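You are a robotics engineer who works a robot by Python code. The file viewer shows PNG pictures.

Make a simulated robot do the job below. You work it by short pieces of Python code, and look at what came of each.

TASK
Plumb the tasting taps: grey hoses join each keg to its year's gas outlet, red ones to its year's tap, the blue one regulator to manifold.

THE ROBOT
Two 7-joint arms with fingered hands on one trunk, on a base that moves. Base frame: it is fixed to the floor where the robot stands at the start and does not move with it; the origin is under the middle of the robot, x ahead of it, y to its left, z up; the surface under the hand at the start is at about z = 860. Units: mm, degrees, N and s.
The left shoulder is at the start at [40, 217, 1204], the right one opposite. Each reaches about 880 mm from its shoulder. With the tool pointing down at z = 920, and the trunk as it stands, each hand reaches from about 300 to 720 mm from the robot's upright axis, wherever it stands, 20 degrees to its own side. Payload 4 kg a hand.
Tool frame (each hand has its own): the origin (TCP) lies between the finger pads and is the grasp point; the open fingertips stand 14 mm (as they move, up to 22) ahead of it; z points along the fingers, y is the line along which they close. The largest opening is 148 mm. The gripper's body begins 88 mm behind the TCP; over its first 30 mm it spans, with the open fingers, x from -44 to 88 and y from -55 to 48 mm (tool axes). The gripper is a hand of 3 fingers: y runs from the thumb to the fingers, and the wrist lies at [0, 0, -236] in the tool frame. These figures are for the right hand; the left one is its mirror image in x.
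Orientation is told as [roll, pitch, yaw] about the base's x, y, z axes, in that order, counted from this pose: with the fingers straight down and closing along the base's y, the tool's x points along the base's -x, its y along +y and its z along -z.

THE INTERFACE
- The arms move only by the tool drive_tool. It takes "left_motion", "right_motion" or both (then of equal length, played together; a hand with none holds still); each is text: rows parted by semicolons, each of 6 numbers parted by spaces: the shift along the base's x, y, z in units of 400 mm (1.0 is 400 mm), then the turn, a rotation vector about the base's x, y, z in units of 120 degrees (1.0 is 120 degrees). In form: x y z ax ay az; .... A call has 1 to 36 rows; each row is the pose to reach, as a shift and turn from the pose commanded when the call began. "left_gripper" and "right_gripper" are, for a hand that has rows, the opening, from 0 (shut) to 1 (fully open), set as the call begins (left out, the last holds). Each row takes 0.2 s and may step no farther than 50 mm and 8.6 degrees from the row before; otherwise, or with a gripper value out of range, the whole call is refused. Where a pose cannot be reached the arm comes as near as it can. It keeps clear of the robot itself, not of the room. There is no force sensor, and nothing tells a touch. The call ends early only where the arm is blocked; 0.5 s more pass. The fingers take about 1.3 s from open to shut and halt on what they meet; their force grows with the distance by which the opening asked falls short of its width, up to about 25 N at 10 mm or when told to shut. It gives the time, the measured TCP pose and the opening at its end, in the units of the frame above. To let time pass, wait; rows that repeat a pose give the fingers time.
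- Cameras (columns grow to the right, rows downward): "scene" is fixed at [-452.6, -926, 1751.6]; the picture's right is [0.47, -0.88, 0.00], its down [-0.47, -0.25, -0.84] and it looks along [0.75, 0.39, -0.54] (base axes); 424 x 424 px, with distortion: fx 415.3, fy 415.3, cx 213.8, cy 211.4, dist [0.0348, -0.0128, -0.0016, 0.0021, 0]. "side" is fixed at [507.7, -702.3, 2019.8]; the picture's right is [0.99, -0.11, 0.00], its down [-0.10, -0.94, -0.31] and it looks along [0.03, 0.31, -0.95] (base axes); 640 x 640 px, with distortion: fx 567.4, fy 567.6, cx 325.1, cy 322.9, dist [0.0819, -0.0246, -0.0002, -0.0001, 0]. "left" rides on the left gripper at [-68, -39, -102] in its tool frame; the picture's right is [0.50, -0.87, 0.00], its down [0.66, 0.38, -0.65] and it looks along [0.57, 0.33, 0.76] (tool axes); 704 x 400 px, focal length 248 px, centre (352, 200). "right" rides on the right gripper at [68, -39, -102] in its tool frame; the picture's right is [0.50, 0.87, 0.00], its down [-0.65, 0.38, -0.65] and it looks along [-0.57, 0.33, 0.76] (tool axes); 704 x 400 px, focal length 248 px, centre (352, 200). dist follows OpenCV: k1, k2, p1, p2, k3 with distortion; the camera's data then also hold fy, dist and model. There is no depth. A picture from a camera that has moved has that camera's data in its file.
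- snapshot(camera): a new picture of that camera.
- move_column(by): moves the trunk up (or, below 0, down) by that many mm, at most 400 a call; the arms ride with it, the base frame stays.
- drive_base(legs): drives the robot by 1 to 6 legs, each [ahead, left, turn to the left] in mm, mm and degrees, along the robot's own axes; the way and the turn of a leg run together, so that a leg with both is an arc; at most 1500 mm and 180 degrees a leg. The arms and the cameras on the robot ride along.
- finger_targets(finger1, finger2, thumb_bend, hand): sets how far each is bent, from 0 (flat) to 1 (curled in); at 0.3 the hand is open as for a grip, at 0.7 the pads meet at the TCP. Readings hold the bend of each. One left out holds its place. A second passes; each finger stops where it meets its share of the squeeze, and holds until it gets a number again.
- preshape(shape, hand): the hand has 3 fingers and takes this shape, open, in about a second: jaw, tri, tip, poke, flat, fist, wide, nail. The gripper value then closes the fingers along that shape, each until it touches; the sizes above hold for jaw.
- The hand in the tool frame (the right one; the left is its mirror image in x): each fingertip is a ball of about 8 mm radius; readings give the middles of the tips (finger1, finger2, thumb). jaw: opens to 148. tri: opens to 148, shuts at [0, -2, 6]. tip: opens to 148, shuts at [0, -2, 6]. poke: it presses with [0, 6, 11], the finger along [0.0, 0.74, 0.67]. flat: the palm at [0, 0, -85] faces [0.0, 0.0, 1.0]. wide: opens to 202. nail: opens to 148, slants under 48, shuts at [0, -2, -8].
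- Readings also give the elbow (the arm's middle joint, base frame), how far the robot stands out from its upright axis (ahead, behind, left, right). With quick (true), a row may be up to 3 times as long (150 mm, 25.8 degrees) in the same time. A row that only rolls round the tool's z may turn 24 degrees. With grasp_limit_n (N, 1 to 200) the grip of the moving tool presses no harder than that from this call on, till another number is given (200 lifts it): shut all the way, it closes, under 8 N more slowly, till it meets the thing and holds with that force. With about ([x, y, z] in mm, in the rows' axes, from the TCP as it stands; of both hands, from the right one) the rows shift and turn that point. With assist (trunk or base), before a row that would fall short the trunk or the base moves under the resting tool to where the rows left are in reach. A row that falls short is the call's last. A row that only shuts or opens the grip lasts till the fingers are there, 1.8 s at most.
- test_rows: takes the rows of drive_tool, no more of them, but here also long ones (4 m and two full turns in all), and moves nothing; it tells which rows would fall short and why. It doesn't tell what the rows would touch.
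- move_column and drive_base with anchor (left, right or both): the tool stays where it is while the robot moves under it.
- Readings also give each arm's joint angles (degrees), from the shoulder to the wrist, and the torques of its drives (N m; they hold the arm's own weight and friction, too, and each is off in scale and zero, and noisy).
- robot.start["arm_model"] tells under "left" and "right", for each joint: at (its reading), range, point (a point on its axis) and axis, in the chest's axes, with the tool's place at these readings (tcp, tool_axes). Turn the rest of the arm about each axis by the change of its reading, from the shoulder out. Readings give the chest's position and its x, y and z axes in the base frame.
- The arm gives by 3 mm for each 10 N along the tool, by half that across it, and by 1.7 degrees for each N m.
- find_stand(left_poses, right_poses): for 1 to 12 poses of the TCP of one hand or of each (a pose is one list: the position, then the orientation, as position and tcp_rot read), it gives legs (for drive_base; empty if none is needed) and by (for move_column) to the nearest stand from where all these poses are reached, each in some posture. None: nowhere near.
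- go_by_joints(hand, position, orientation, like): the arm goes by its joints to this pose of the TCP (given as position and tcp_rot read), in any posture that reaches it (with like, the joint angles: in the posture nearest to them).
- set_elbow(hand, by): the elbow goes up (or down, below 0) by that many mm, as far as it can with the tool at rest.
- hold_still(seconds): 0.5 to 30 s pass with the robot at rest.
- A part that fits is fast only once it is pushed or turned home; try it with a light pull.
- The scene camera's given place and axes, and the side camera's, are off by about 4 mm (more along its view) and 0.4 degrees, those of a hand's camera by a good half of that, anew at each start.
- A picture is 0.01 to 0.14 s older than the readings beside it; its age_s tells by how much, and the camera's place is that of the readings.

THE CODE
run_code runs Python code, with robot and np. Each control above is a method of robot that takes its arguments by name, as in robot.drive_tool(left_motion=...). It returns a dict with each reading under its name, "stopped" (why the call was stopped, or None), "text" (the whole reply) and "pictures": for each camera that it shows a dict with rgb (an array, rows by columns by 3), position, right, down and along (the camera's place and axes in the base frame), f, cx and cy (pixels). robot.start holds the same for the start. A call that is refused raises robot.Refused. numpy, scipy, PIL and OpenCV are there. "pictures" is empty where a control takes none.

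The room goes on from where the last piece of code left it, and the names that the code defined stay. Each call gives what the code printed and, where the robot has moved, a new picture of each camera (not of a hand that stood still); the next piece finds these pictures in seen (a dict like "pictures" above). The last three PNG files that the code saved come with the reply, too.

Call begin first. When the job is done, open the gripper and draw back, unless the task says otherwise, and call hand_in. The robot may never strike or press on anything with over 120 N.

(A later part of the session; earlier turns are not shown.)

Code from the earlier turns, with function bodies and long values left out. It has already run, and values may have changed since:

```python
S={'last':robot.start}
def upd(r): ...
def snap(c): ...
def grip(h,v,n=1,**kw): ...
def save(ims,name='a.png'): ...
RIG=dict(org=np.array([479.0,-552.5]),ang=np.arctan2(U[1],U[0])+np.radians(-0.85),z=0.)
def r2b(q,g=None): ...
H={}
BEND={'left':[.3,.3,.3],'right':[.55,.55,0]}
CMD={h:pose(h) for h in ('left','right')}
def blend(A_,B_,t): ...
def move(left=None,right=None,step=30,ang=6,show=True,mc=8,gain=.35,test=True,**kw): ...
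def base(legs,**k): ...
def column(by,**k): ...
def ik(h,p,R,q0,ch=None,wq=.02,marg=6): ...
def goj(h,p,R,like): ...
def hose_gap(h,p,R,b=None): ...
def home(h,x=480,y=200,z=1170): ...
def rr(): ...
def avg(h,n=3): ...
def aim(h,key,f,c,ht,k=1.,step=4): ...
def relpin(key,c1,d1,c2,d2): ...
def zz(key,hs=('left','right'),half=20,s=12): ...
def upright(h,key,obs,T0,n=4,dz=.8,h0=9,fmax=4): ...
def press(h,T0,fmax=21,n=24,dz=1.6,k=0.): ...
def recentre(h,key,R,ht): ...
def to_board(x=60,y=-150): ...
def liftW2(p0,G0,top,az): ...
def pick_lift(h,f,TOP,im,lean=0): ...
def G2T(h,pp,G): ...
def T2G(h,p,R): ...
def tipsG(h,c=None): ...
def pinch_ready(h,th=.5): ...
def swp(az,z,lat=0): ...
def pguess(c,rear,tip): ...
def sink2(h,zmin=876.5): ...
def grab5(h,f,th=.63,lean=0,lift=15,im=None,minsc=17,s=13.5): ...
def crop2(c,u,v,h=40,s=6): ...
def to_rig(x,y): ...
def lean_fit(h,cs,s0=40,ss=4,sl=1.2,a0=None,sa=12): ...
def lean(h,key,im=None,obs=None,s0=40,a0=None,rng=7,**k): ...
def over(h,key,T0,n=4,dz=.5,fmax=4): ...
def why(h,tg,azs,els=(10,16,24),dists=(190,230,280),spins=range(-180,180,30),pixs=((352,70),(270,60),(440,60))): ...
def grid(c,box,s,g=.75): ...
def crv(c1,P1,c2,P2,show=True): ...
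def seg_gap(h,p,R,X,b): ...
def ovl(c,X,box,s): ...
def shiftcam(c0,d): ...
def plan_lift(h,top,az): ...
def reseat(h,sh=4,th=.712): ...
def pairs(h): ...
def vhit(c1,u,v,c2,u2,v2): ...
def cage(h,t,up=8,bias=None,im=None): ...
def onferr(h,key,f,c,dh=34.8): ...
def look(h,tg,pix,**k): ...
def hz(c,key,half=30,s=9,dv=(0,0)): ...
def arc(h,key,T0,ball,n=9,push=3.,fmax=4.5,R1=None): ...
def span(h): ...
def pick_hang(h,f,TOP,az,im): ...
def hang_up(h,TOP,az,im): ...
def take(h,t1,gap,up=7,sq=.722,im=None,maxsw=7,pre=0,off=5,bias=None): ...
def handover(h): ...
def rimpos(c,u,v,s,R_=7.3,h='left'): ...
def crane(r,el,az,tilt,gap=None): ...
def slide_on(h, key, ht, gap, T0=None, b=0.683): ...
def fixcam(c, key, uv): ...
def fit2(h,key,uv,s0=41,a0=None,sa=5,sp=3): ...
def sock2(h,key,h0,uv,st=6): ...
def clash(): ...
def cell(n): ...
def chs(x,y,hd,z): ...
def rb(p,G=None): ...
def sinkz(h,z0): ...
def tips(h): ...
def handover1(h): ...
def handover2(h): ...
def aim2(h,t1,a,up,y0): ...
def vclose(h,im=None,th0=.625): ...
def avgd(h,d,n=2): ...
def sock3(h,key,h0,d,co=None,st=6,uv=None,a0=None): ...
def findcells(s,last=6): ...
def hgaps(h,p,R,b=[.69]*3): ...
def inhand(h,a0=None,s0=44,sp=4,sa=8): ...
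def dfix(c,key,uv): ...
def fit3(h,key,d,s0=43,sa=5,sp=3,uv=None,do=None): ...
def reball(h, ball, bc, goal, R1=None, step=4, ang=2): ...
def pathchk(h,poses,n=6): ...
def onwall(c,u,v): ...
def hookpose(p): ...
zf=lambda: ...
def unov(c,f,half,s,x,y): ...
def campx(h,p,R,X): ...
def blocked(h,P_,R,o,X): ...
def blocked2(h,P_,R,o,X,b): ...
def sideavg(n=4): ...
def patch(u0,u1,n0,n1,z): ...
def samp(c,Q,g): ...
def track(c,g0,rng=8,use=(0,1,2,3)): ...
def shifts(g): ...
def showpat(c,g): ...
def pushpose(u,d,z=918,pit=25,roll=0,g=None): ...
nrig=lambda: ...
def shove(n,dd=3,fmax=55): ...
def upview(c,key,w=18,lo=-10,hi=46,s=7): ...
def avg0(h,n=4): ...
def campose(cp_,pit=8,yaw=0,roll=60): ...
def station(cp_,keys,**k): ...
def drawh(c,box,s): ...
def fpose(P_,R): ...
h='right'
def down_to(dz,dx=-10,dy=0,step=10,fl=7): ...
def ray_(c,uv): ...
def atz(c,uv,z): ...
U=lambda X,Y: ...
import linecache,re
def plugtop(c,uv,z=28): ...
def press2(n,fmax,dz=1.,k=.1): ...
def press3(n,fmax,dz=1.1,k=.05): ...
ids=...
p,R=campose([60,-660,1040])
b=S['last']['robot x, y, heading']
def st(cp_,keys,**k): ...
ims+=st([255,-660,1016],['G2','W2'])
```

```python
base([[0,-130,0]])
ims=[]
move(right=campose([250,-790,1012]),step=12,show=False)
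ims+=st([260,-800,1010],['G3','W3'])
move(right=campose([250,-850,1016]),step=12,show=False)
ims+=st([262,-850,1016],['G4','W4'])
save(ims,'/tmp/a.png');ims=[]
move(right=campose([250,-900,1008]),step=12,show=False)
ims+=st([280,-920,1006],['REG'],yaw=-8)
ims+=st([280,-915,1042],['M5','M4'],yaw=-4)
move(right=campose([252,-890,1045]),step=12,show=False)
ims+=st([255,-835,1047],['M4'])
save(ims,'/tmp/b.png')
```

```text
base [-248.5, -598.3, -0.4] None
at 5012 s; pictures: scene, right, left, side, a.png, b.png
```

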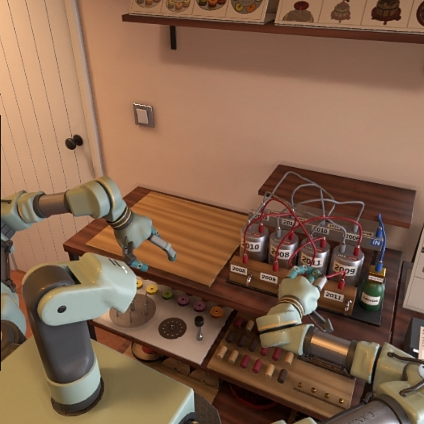

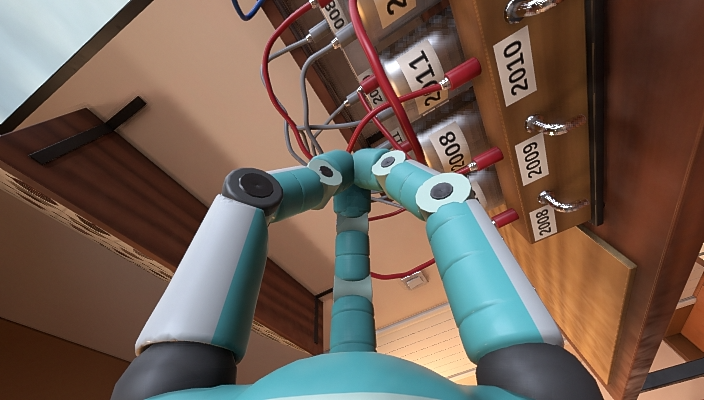

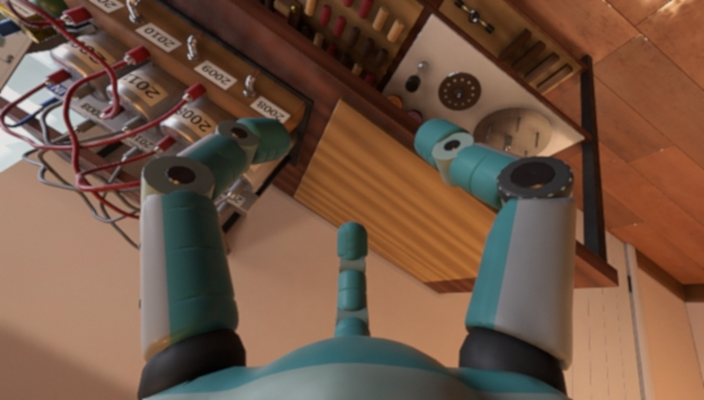

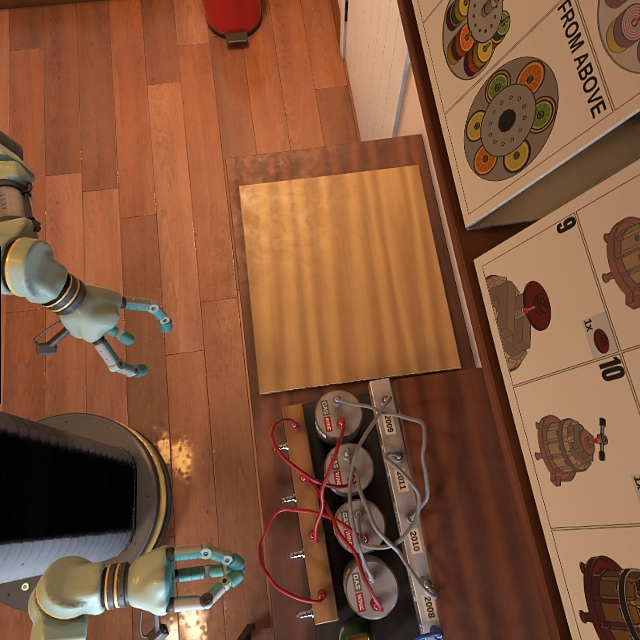

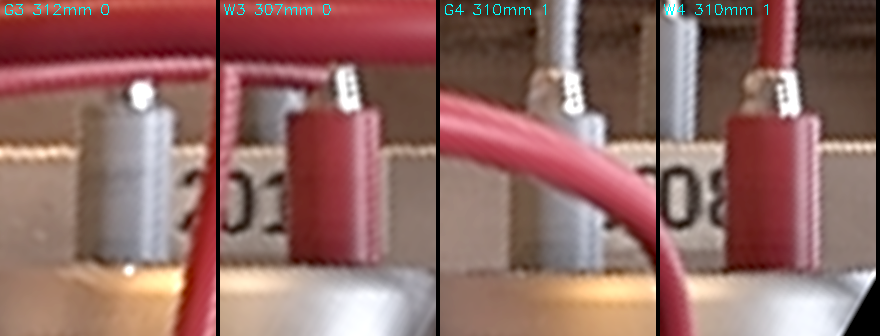

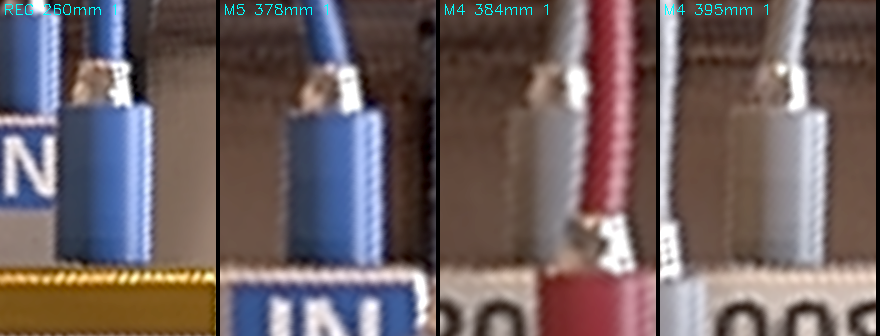

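```python
print(r2b(H['G3']),r2b(H['W3']),r2b(H['REG']))
def st2(cp_,keys,n=8,**k):
    try:
        tg=campose(cp_,**k);hg=min(hose_gap(h,*blend(CMD[h],tg,t)) for t in np.linspace(0,1,12));assert hg>12,hg
        move(right=tg,step=12,show=False,mc=12);c=avg0(h,n);return [upview(c,k_,s=7) for k_ in keys]
    except (AssertionError,RuntimeError) as e: print(cp_,str(e)[:200]);return []
ims=[]
move(right=campose([250,-800,1020]),step=12,show=False)
for cp_,yw in (([258,-800,1008],0),([258,-800,1022],0),([255,-765,1010],0),([258,-725,1010],-8)):
    ims+=st2(cp_,['G3'],yaw=yw)
save(ims,'/tmp/a.png')
```

```text
[ 559.3  -708.24 1008.03] [ 562.85 -748.5  1008.03] [ 540.31 -909.56 1000.22]
at 5017 s; pictures: scene, right, side, a.png
```

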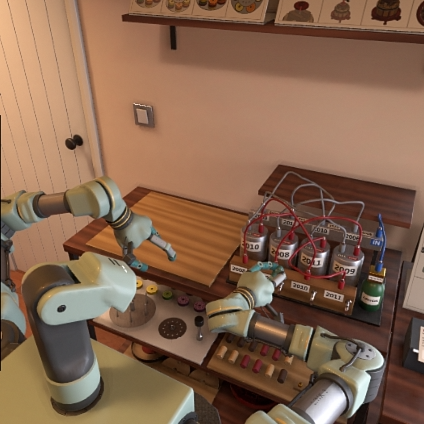

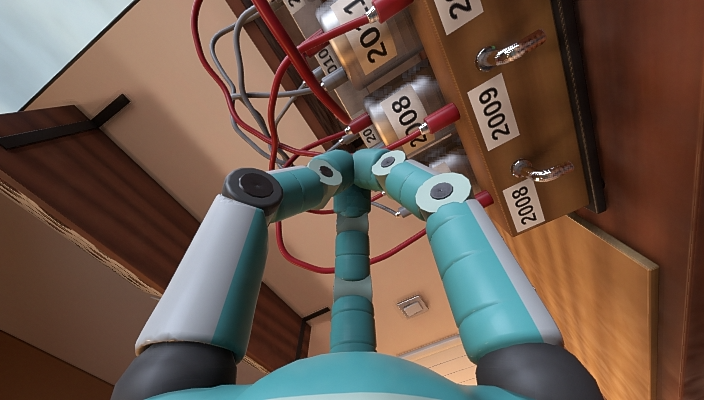

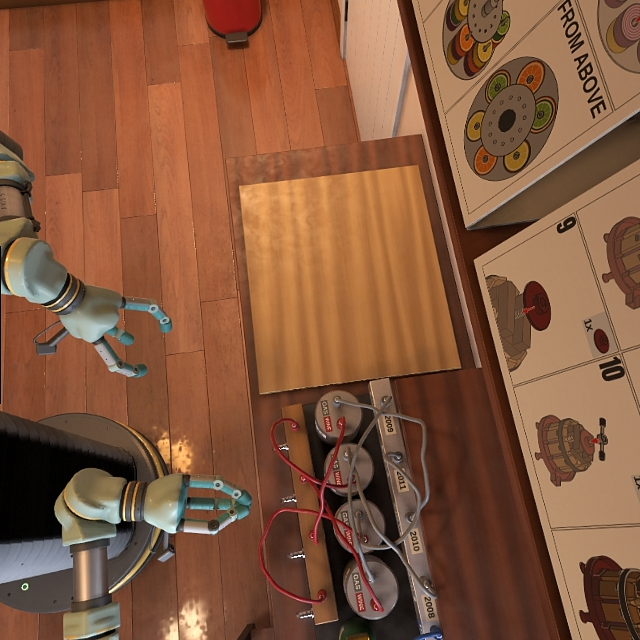

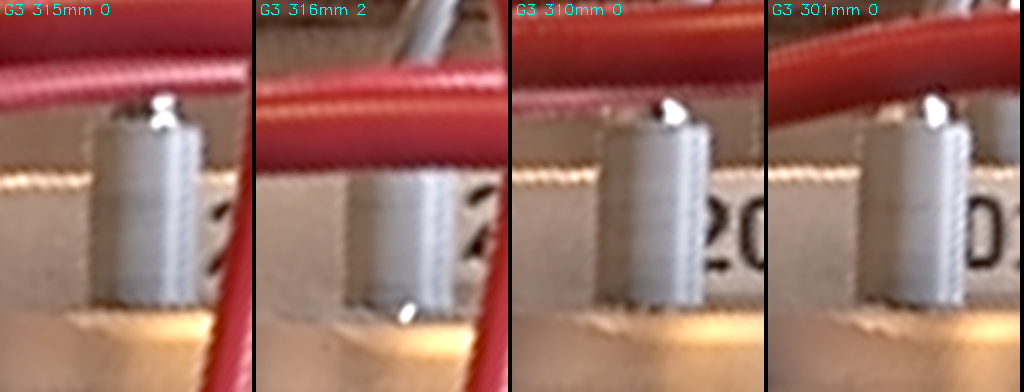

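```python
ims=[];VW=[]
def st3(cp_,keys,n=8,**k):
    try:
        tg=campose(cp_,**k);hg=min(hose_gap(h,*blend(CMD[h],tg,t)) for t in np.linspace(0,1,12));assert hg>12,hg
        move(right=tg,step=12,show=False,mc=12);c=avg0(h,n);VW.append(c);return [upview(c,k_,s=7) for k_ in keys]
    except (AssertionError,RuntimeError) as e: print(cp_,str(e)[:200]);return []
move(right=campose([250,-800,1012]),step=12,show=False)
move(right=campose([250,-890,1010]),step=12,show=False)
ims+=st3([270,-905,1010],['G3','W3'],yaw=8)
ims+=st3([280,-920,1002],['REG'],yaw=-8)
ims+=st3([280,-920,1016],['REG'],yaw=-8)
save(ims,'/tmp/a.png');ims=[]
move(right=campose([250,-890,1010]),step=12,show=False)
move(right=campose([250,-760,1010]),step=12,show=False)
base([[0,130,0]])
for cp_,yw in (([255,-660,1011],-18),([258,-610,1011],-26),([265,-560,1011],-34),([280,-510,1011],-42)):
    ims+=st3(cp_,['G3'],yaw=yw)
save(ims,'/tmp/b.png')
```

```text
base [-249.7, -472.7, -0.5] None
[280, -510, 1011] hands -1
at 5036 s; pictures: scene, right, left, side, a.png, b.png
```

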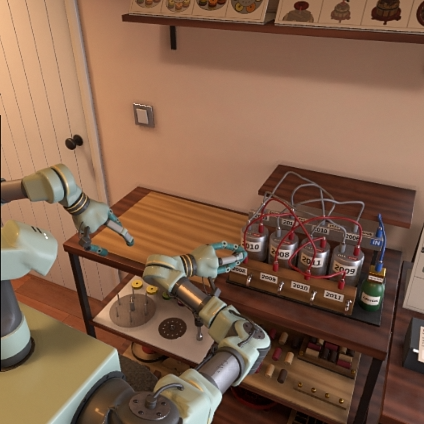

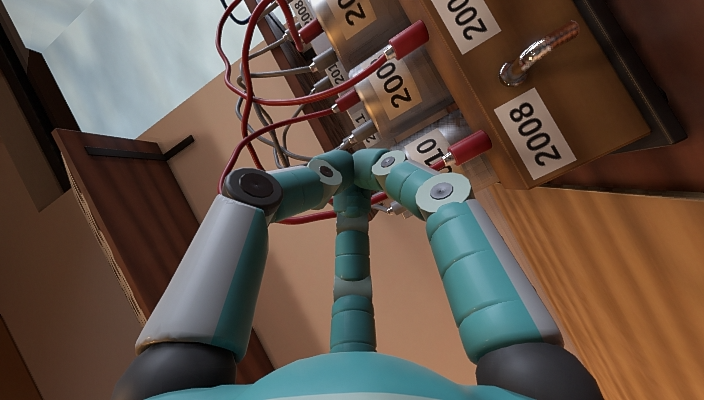

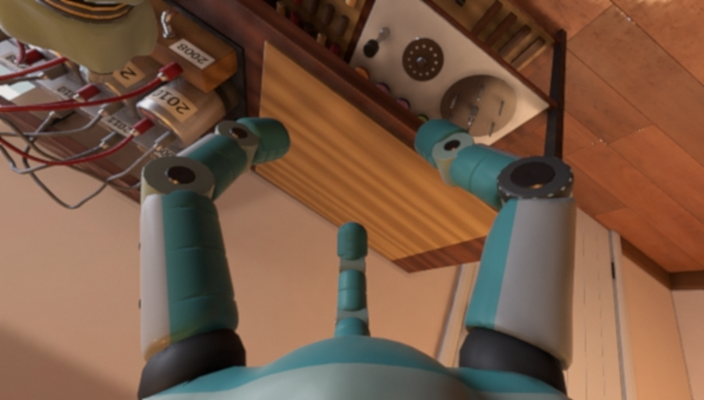

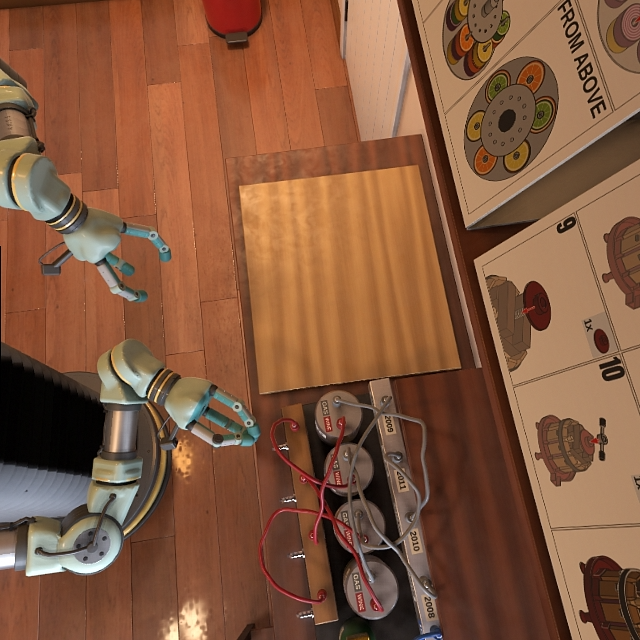

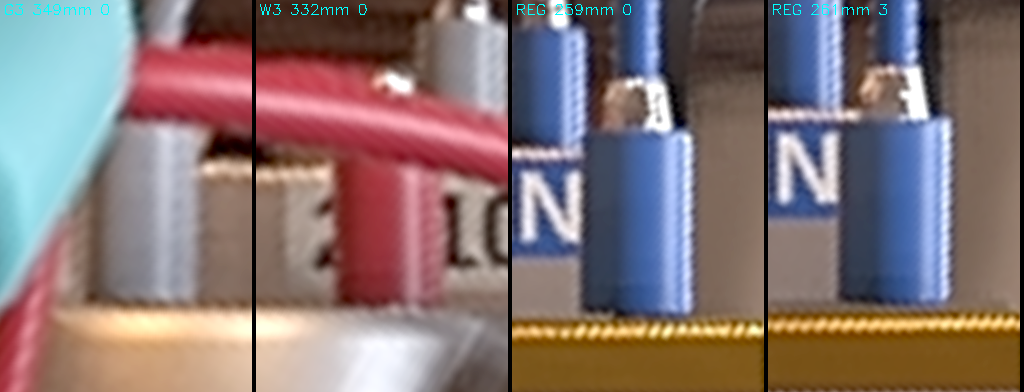

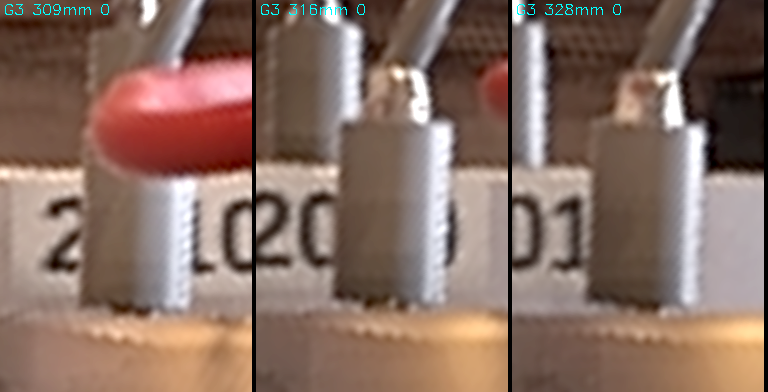

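```python
move(right=campose([230,-620,1060]),step=12,show=False)
b=S['last']['robot x, y, heading'];base([[-400-b[0],0,0]]);column(1230-S['last']['chest position'][2])
home('right')
grip('right',1.,n=3);BEND['right']=[.3]*3
grip('left',1.,n=3);BEND['left']=[.3]*3
upd(robot.hold_still(seconds=5))
s_=sideavg(4);g=track(s_,RIG,rng=4);shifts(g)
sc=snap('scene')
save([grid(s_,(380,640,250,470),4),grid(sc,(160,320,225,395),6)],'/tmp/a.png')
```

```text
base [-402.6, -467.2, -0.5] None
chest [-397.4, -467.6, 1227.7] None
plan [104.  55. -78. 122. 121. -98.  69.] 0.0
right [  78.  -667.9 1171.1] [ 29.9   0.  -60.1] gap 0.0 q [104  55 -78 123 120 -98  70] elb [-139 -969 1297]
  track [-0.  0.  0.] [0.93 0.97 0.7  0.98]
corner shifts [13.9, 14.4, 42.4, 42.6, 27.0] turn -3.7 edge [20, 15, 9, 4, 0]
at 5052 s; pictures: scene, right, left, side, a.png
```

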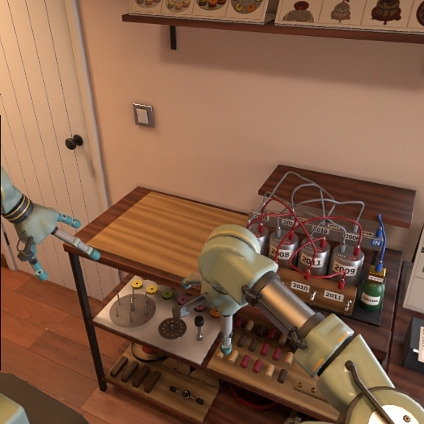

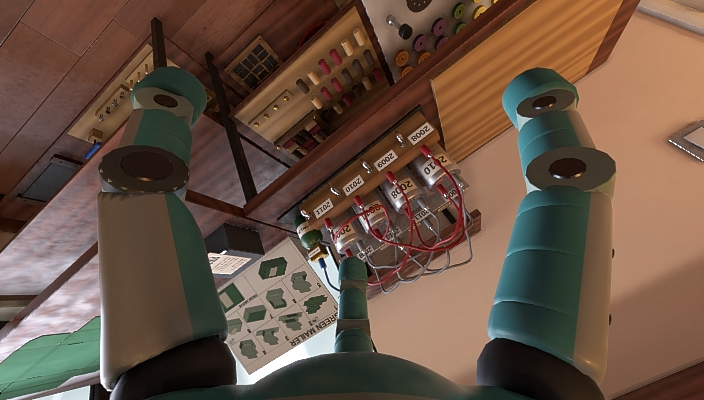

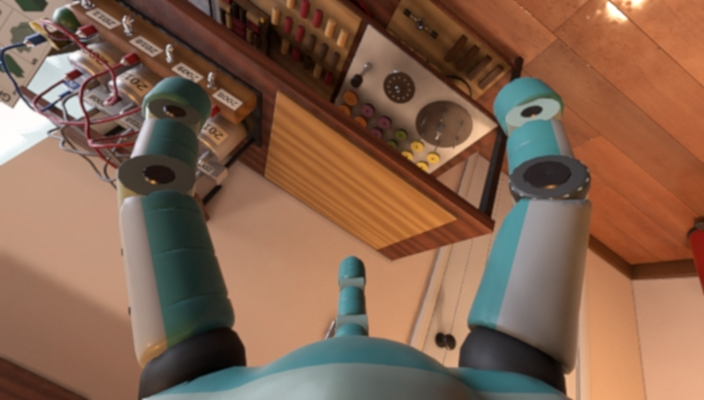

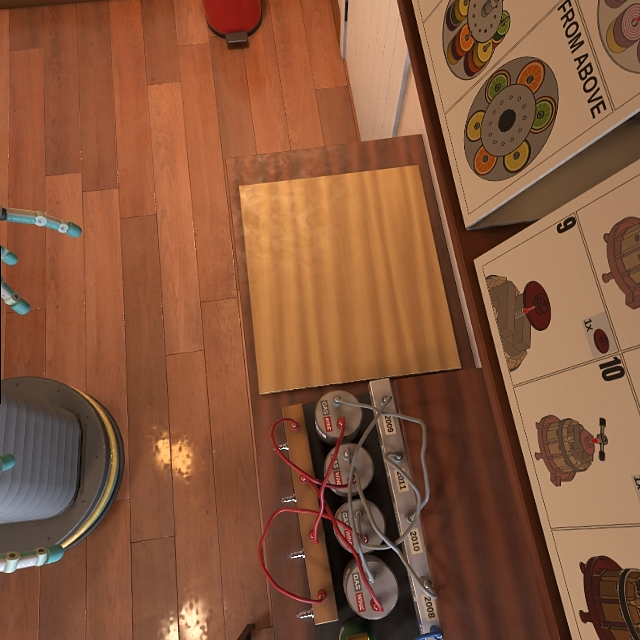

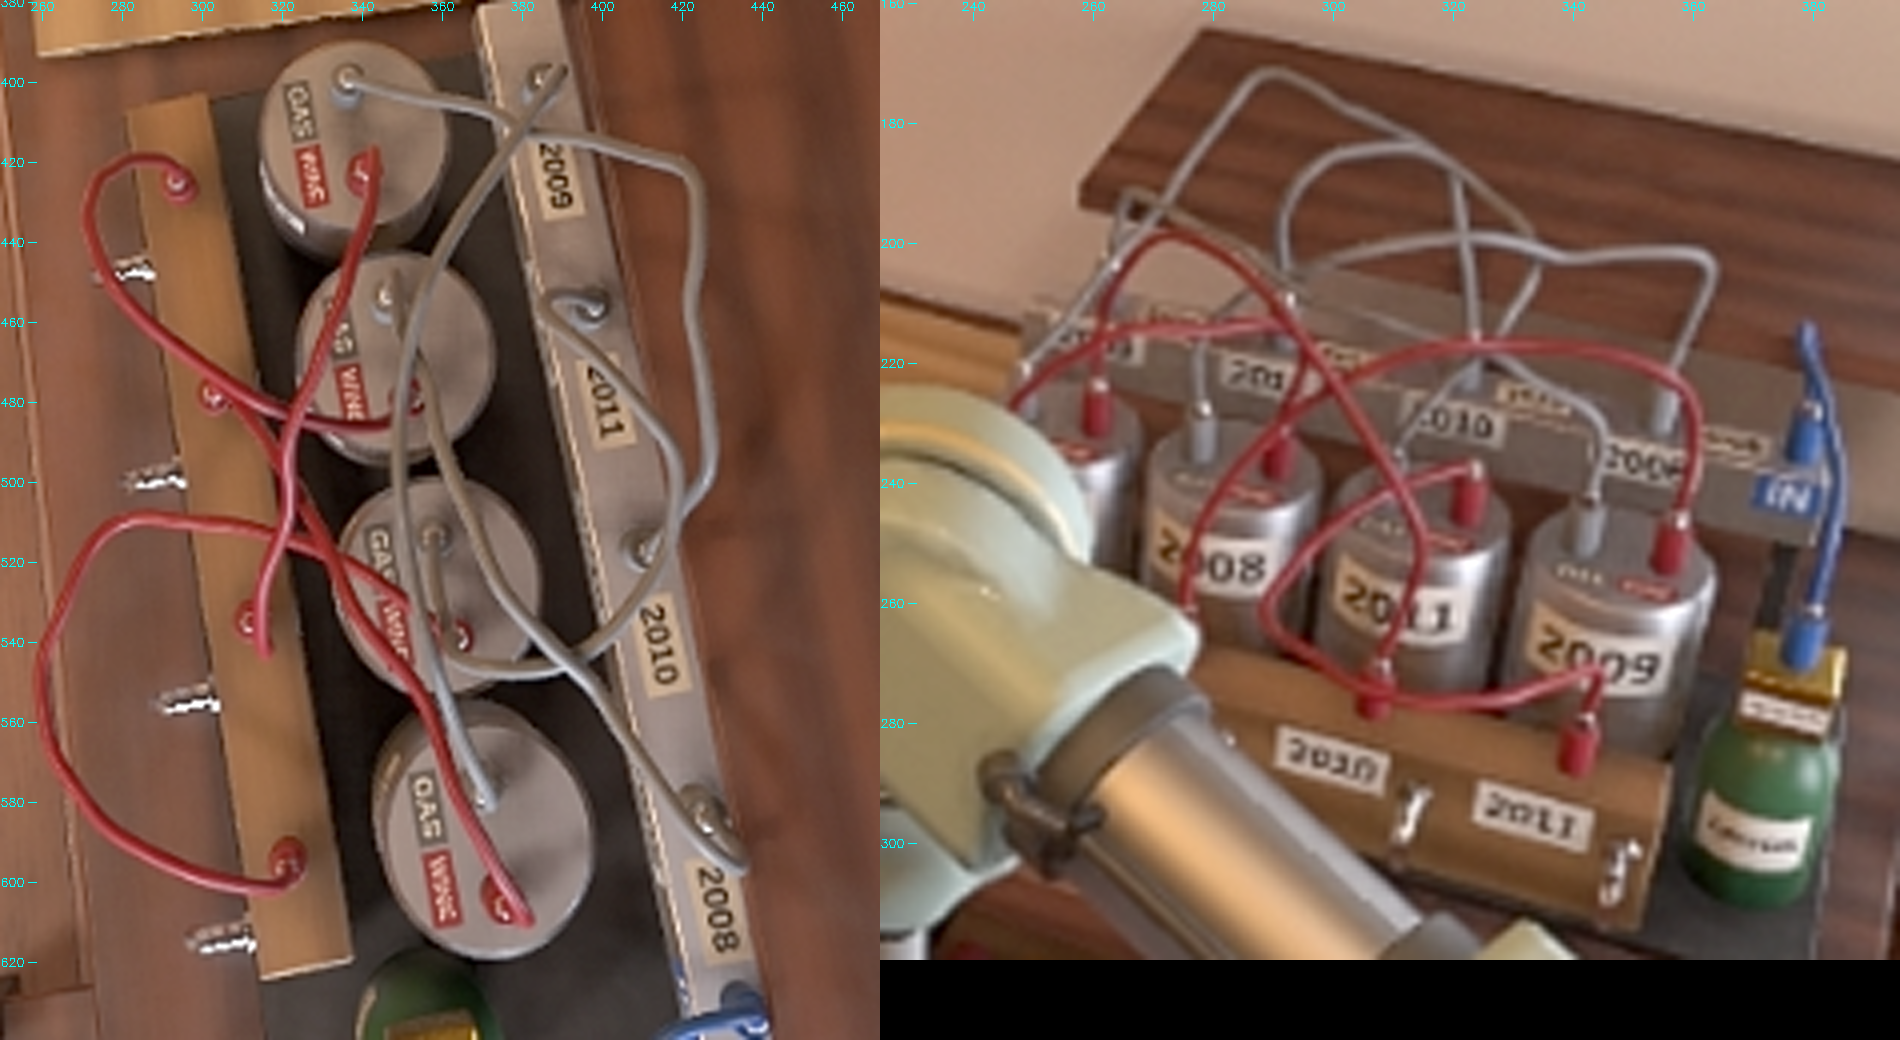

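Request:
hand_in()

```text
Handed in.
```

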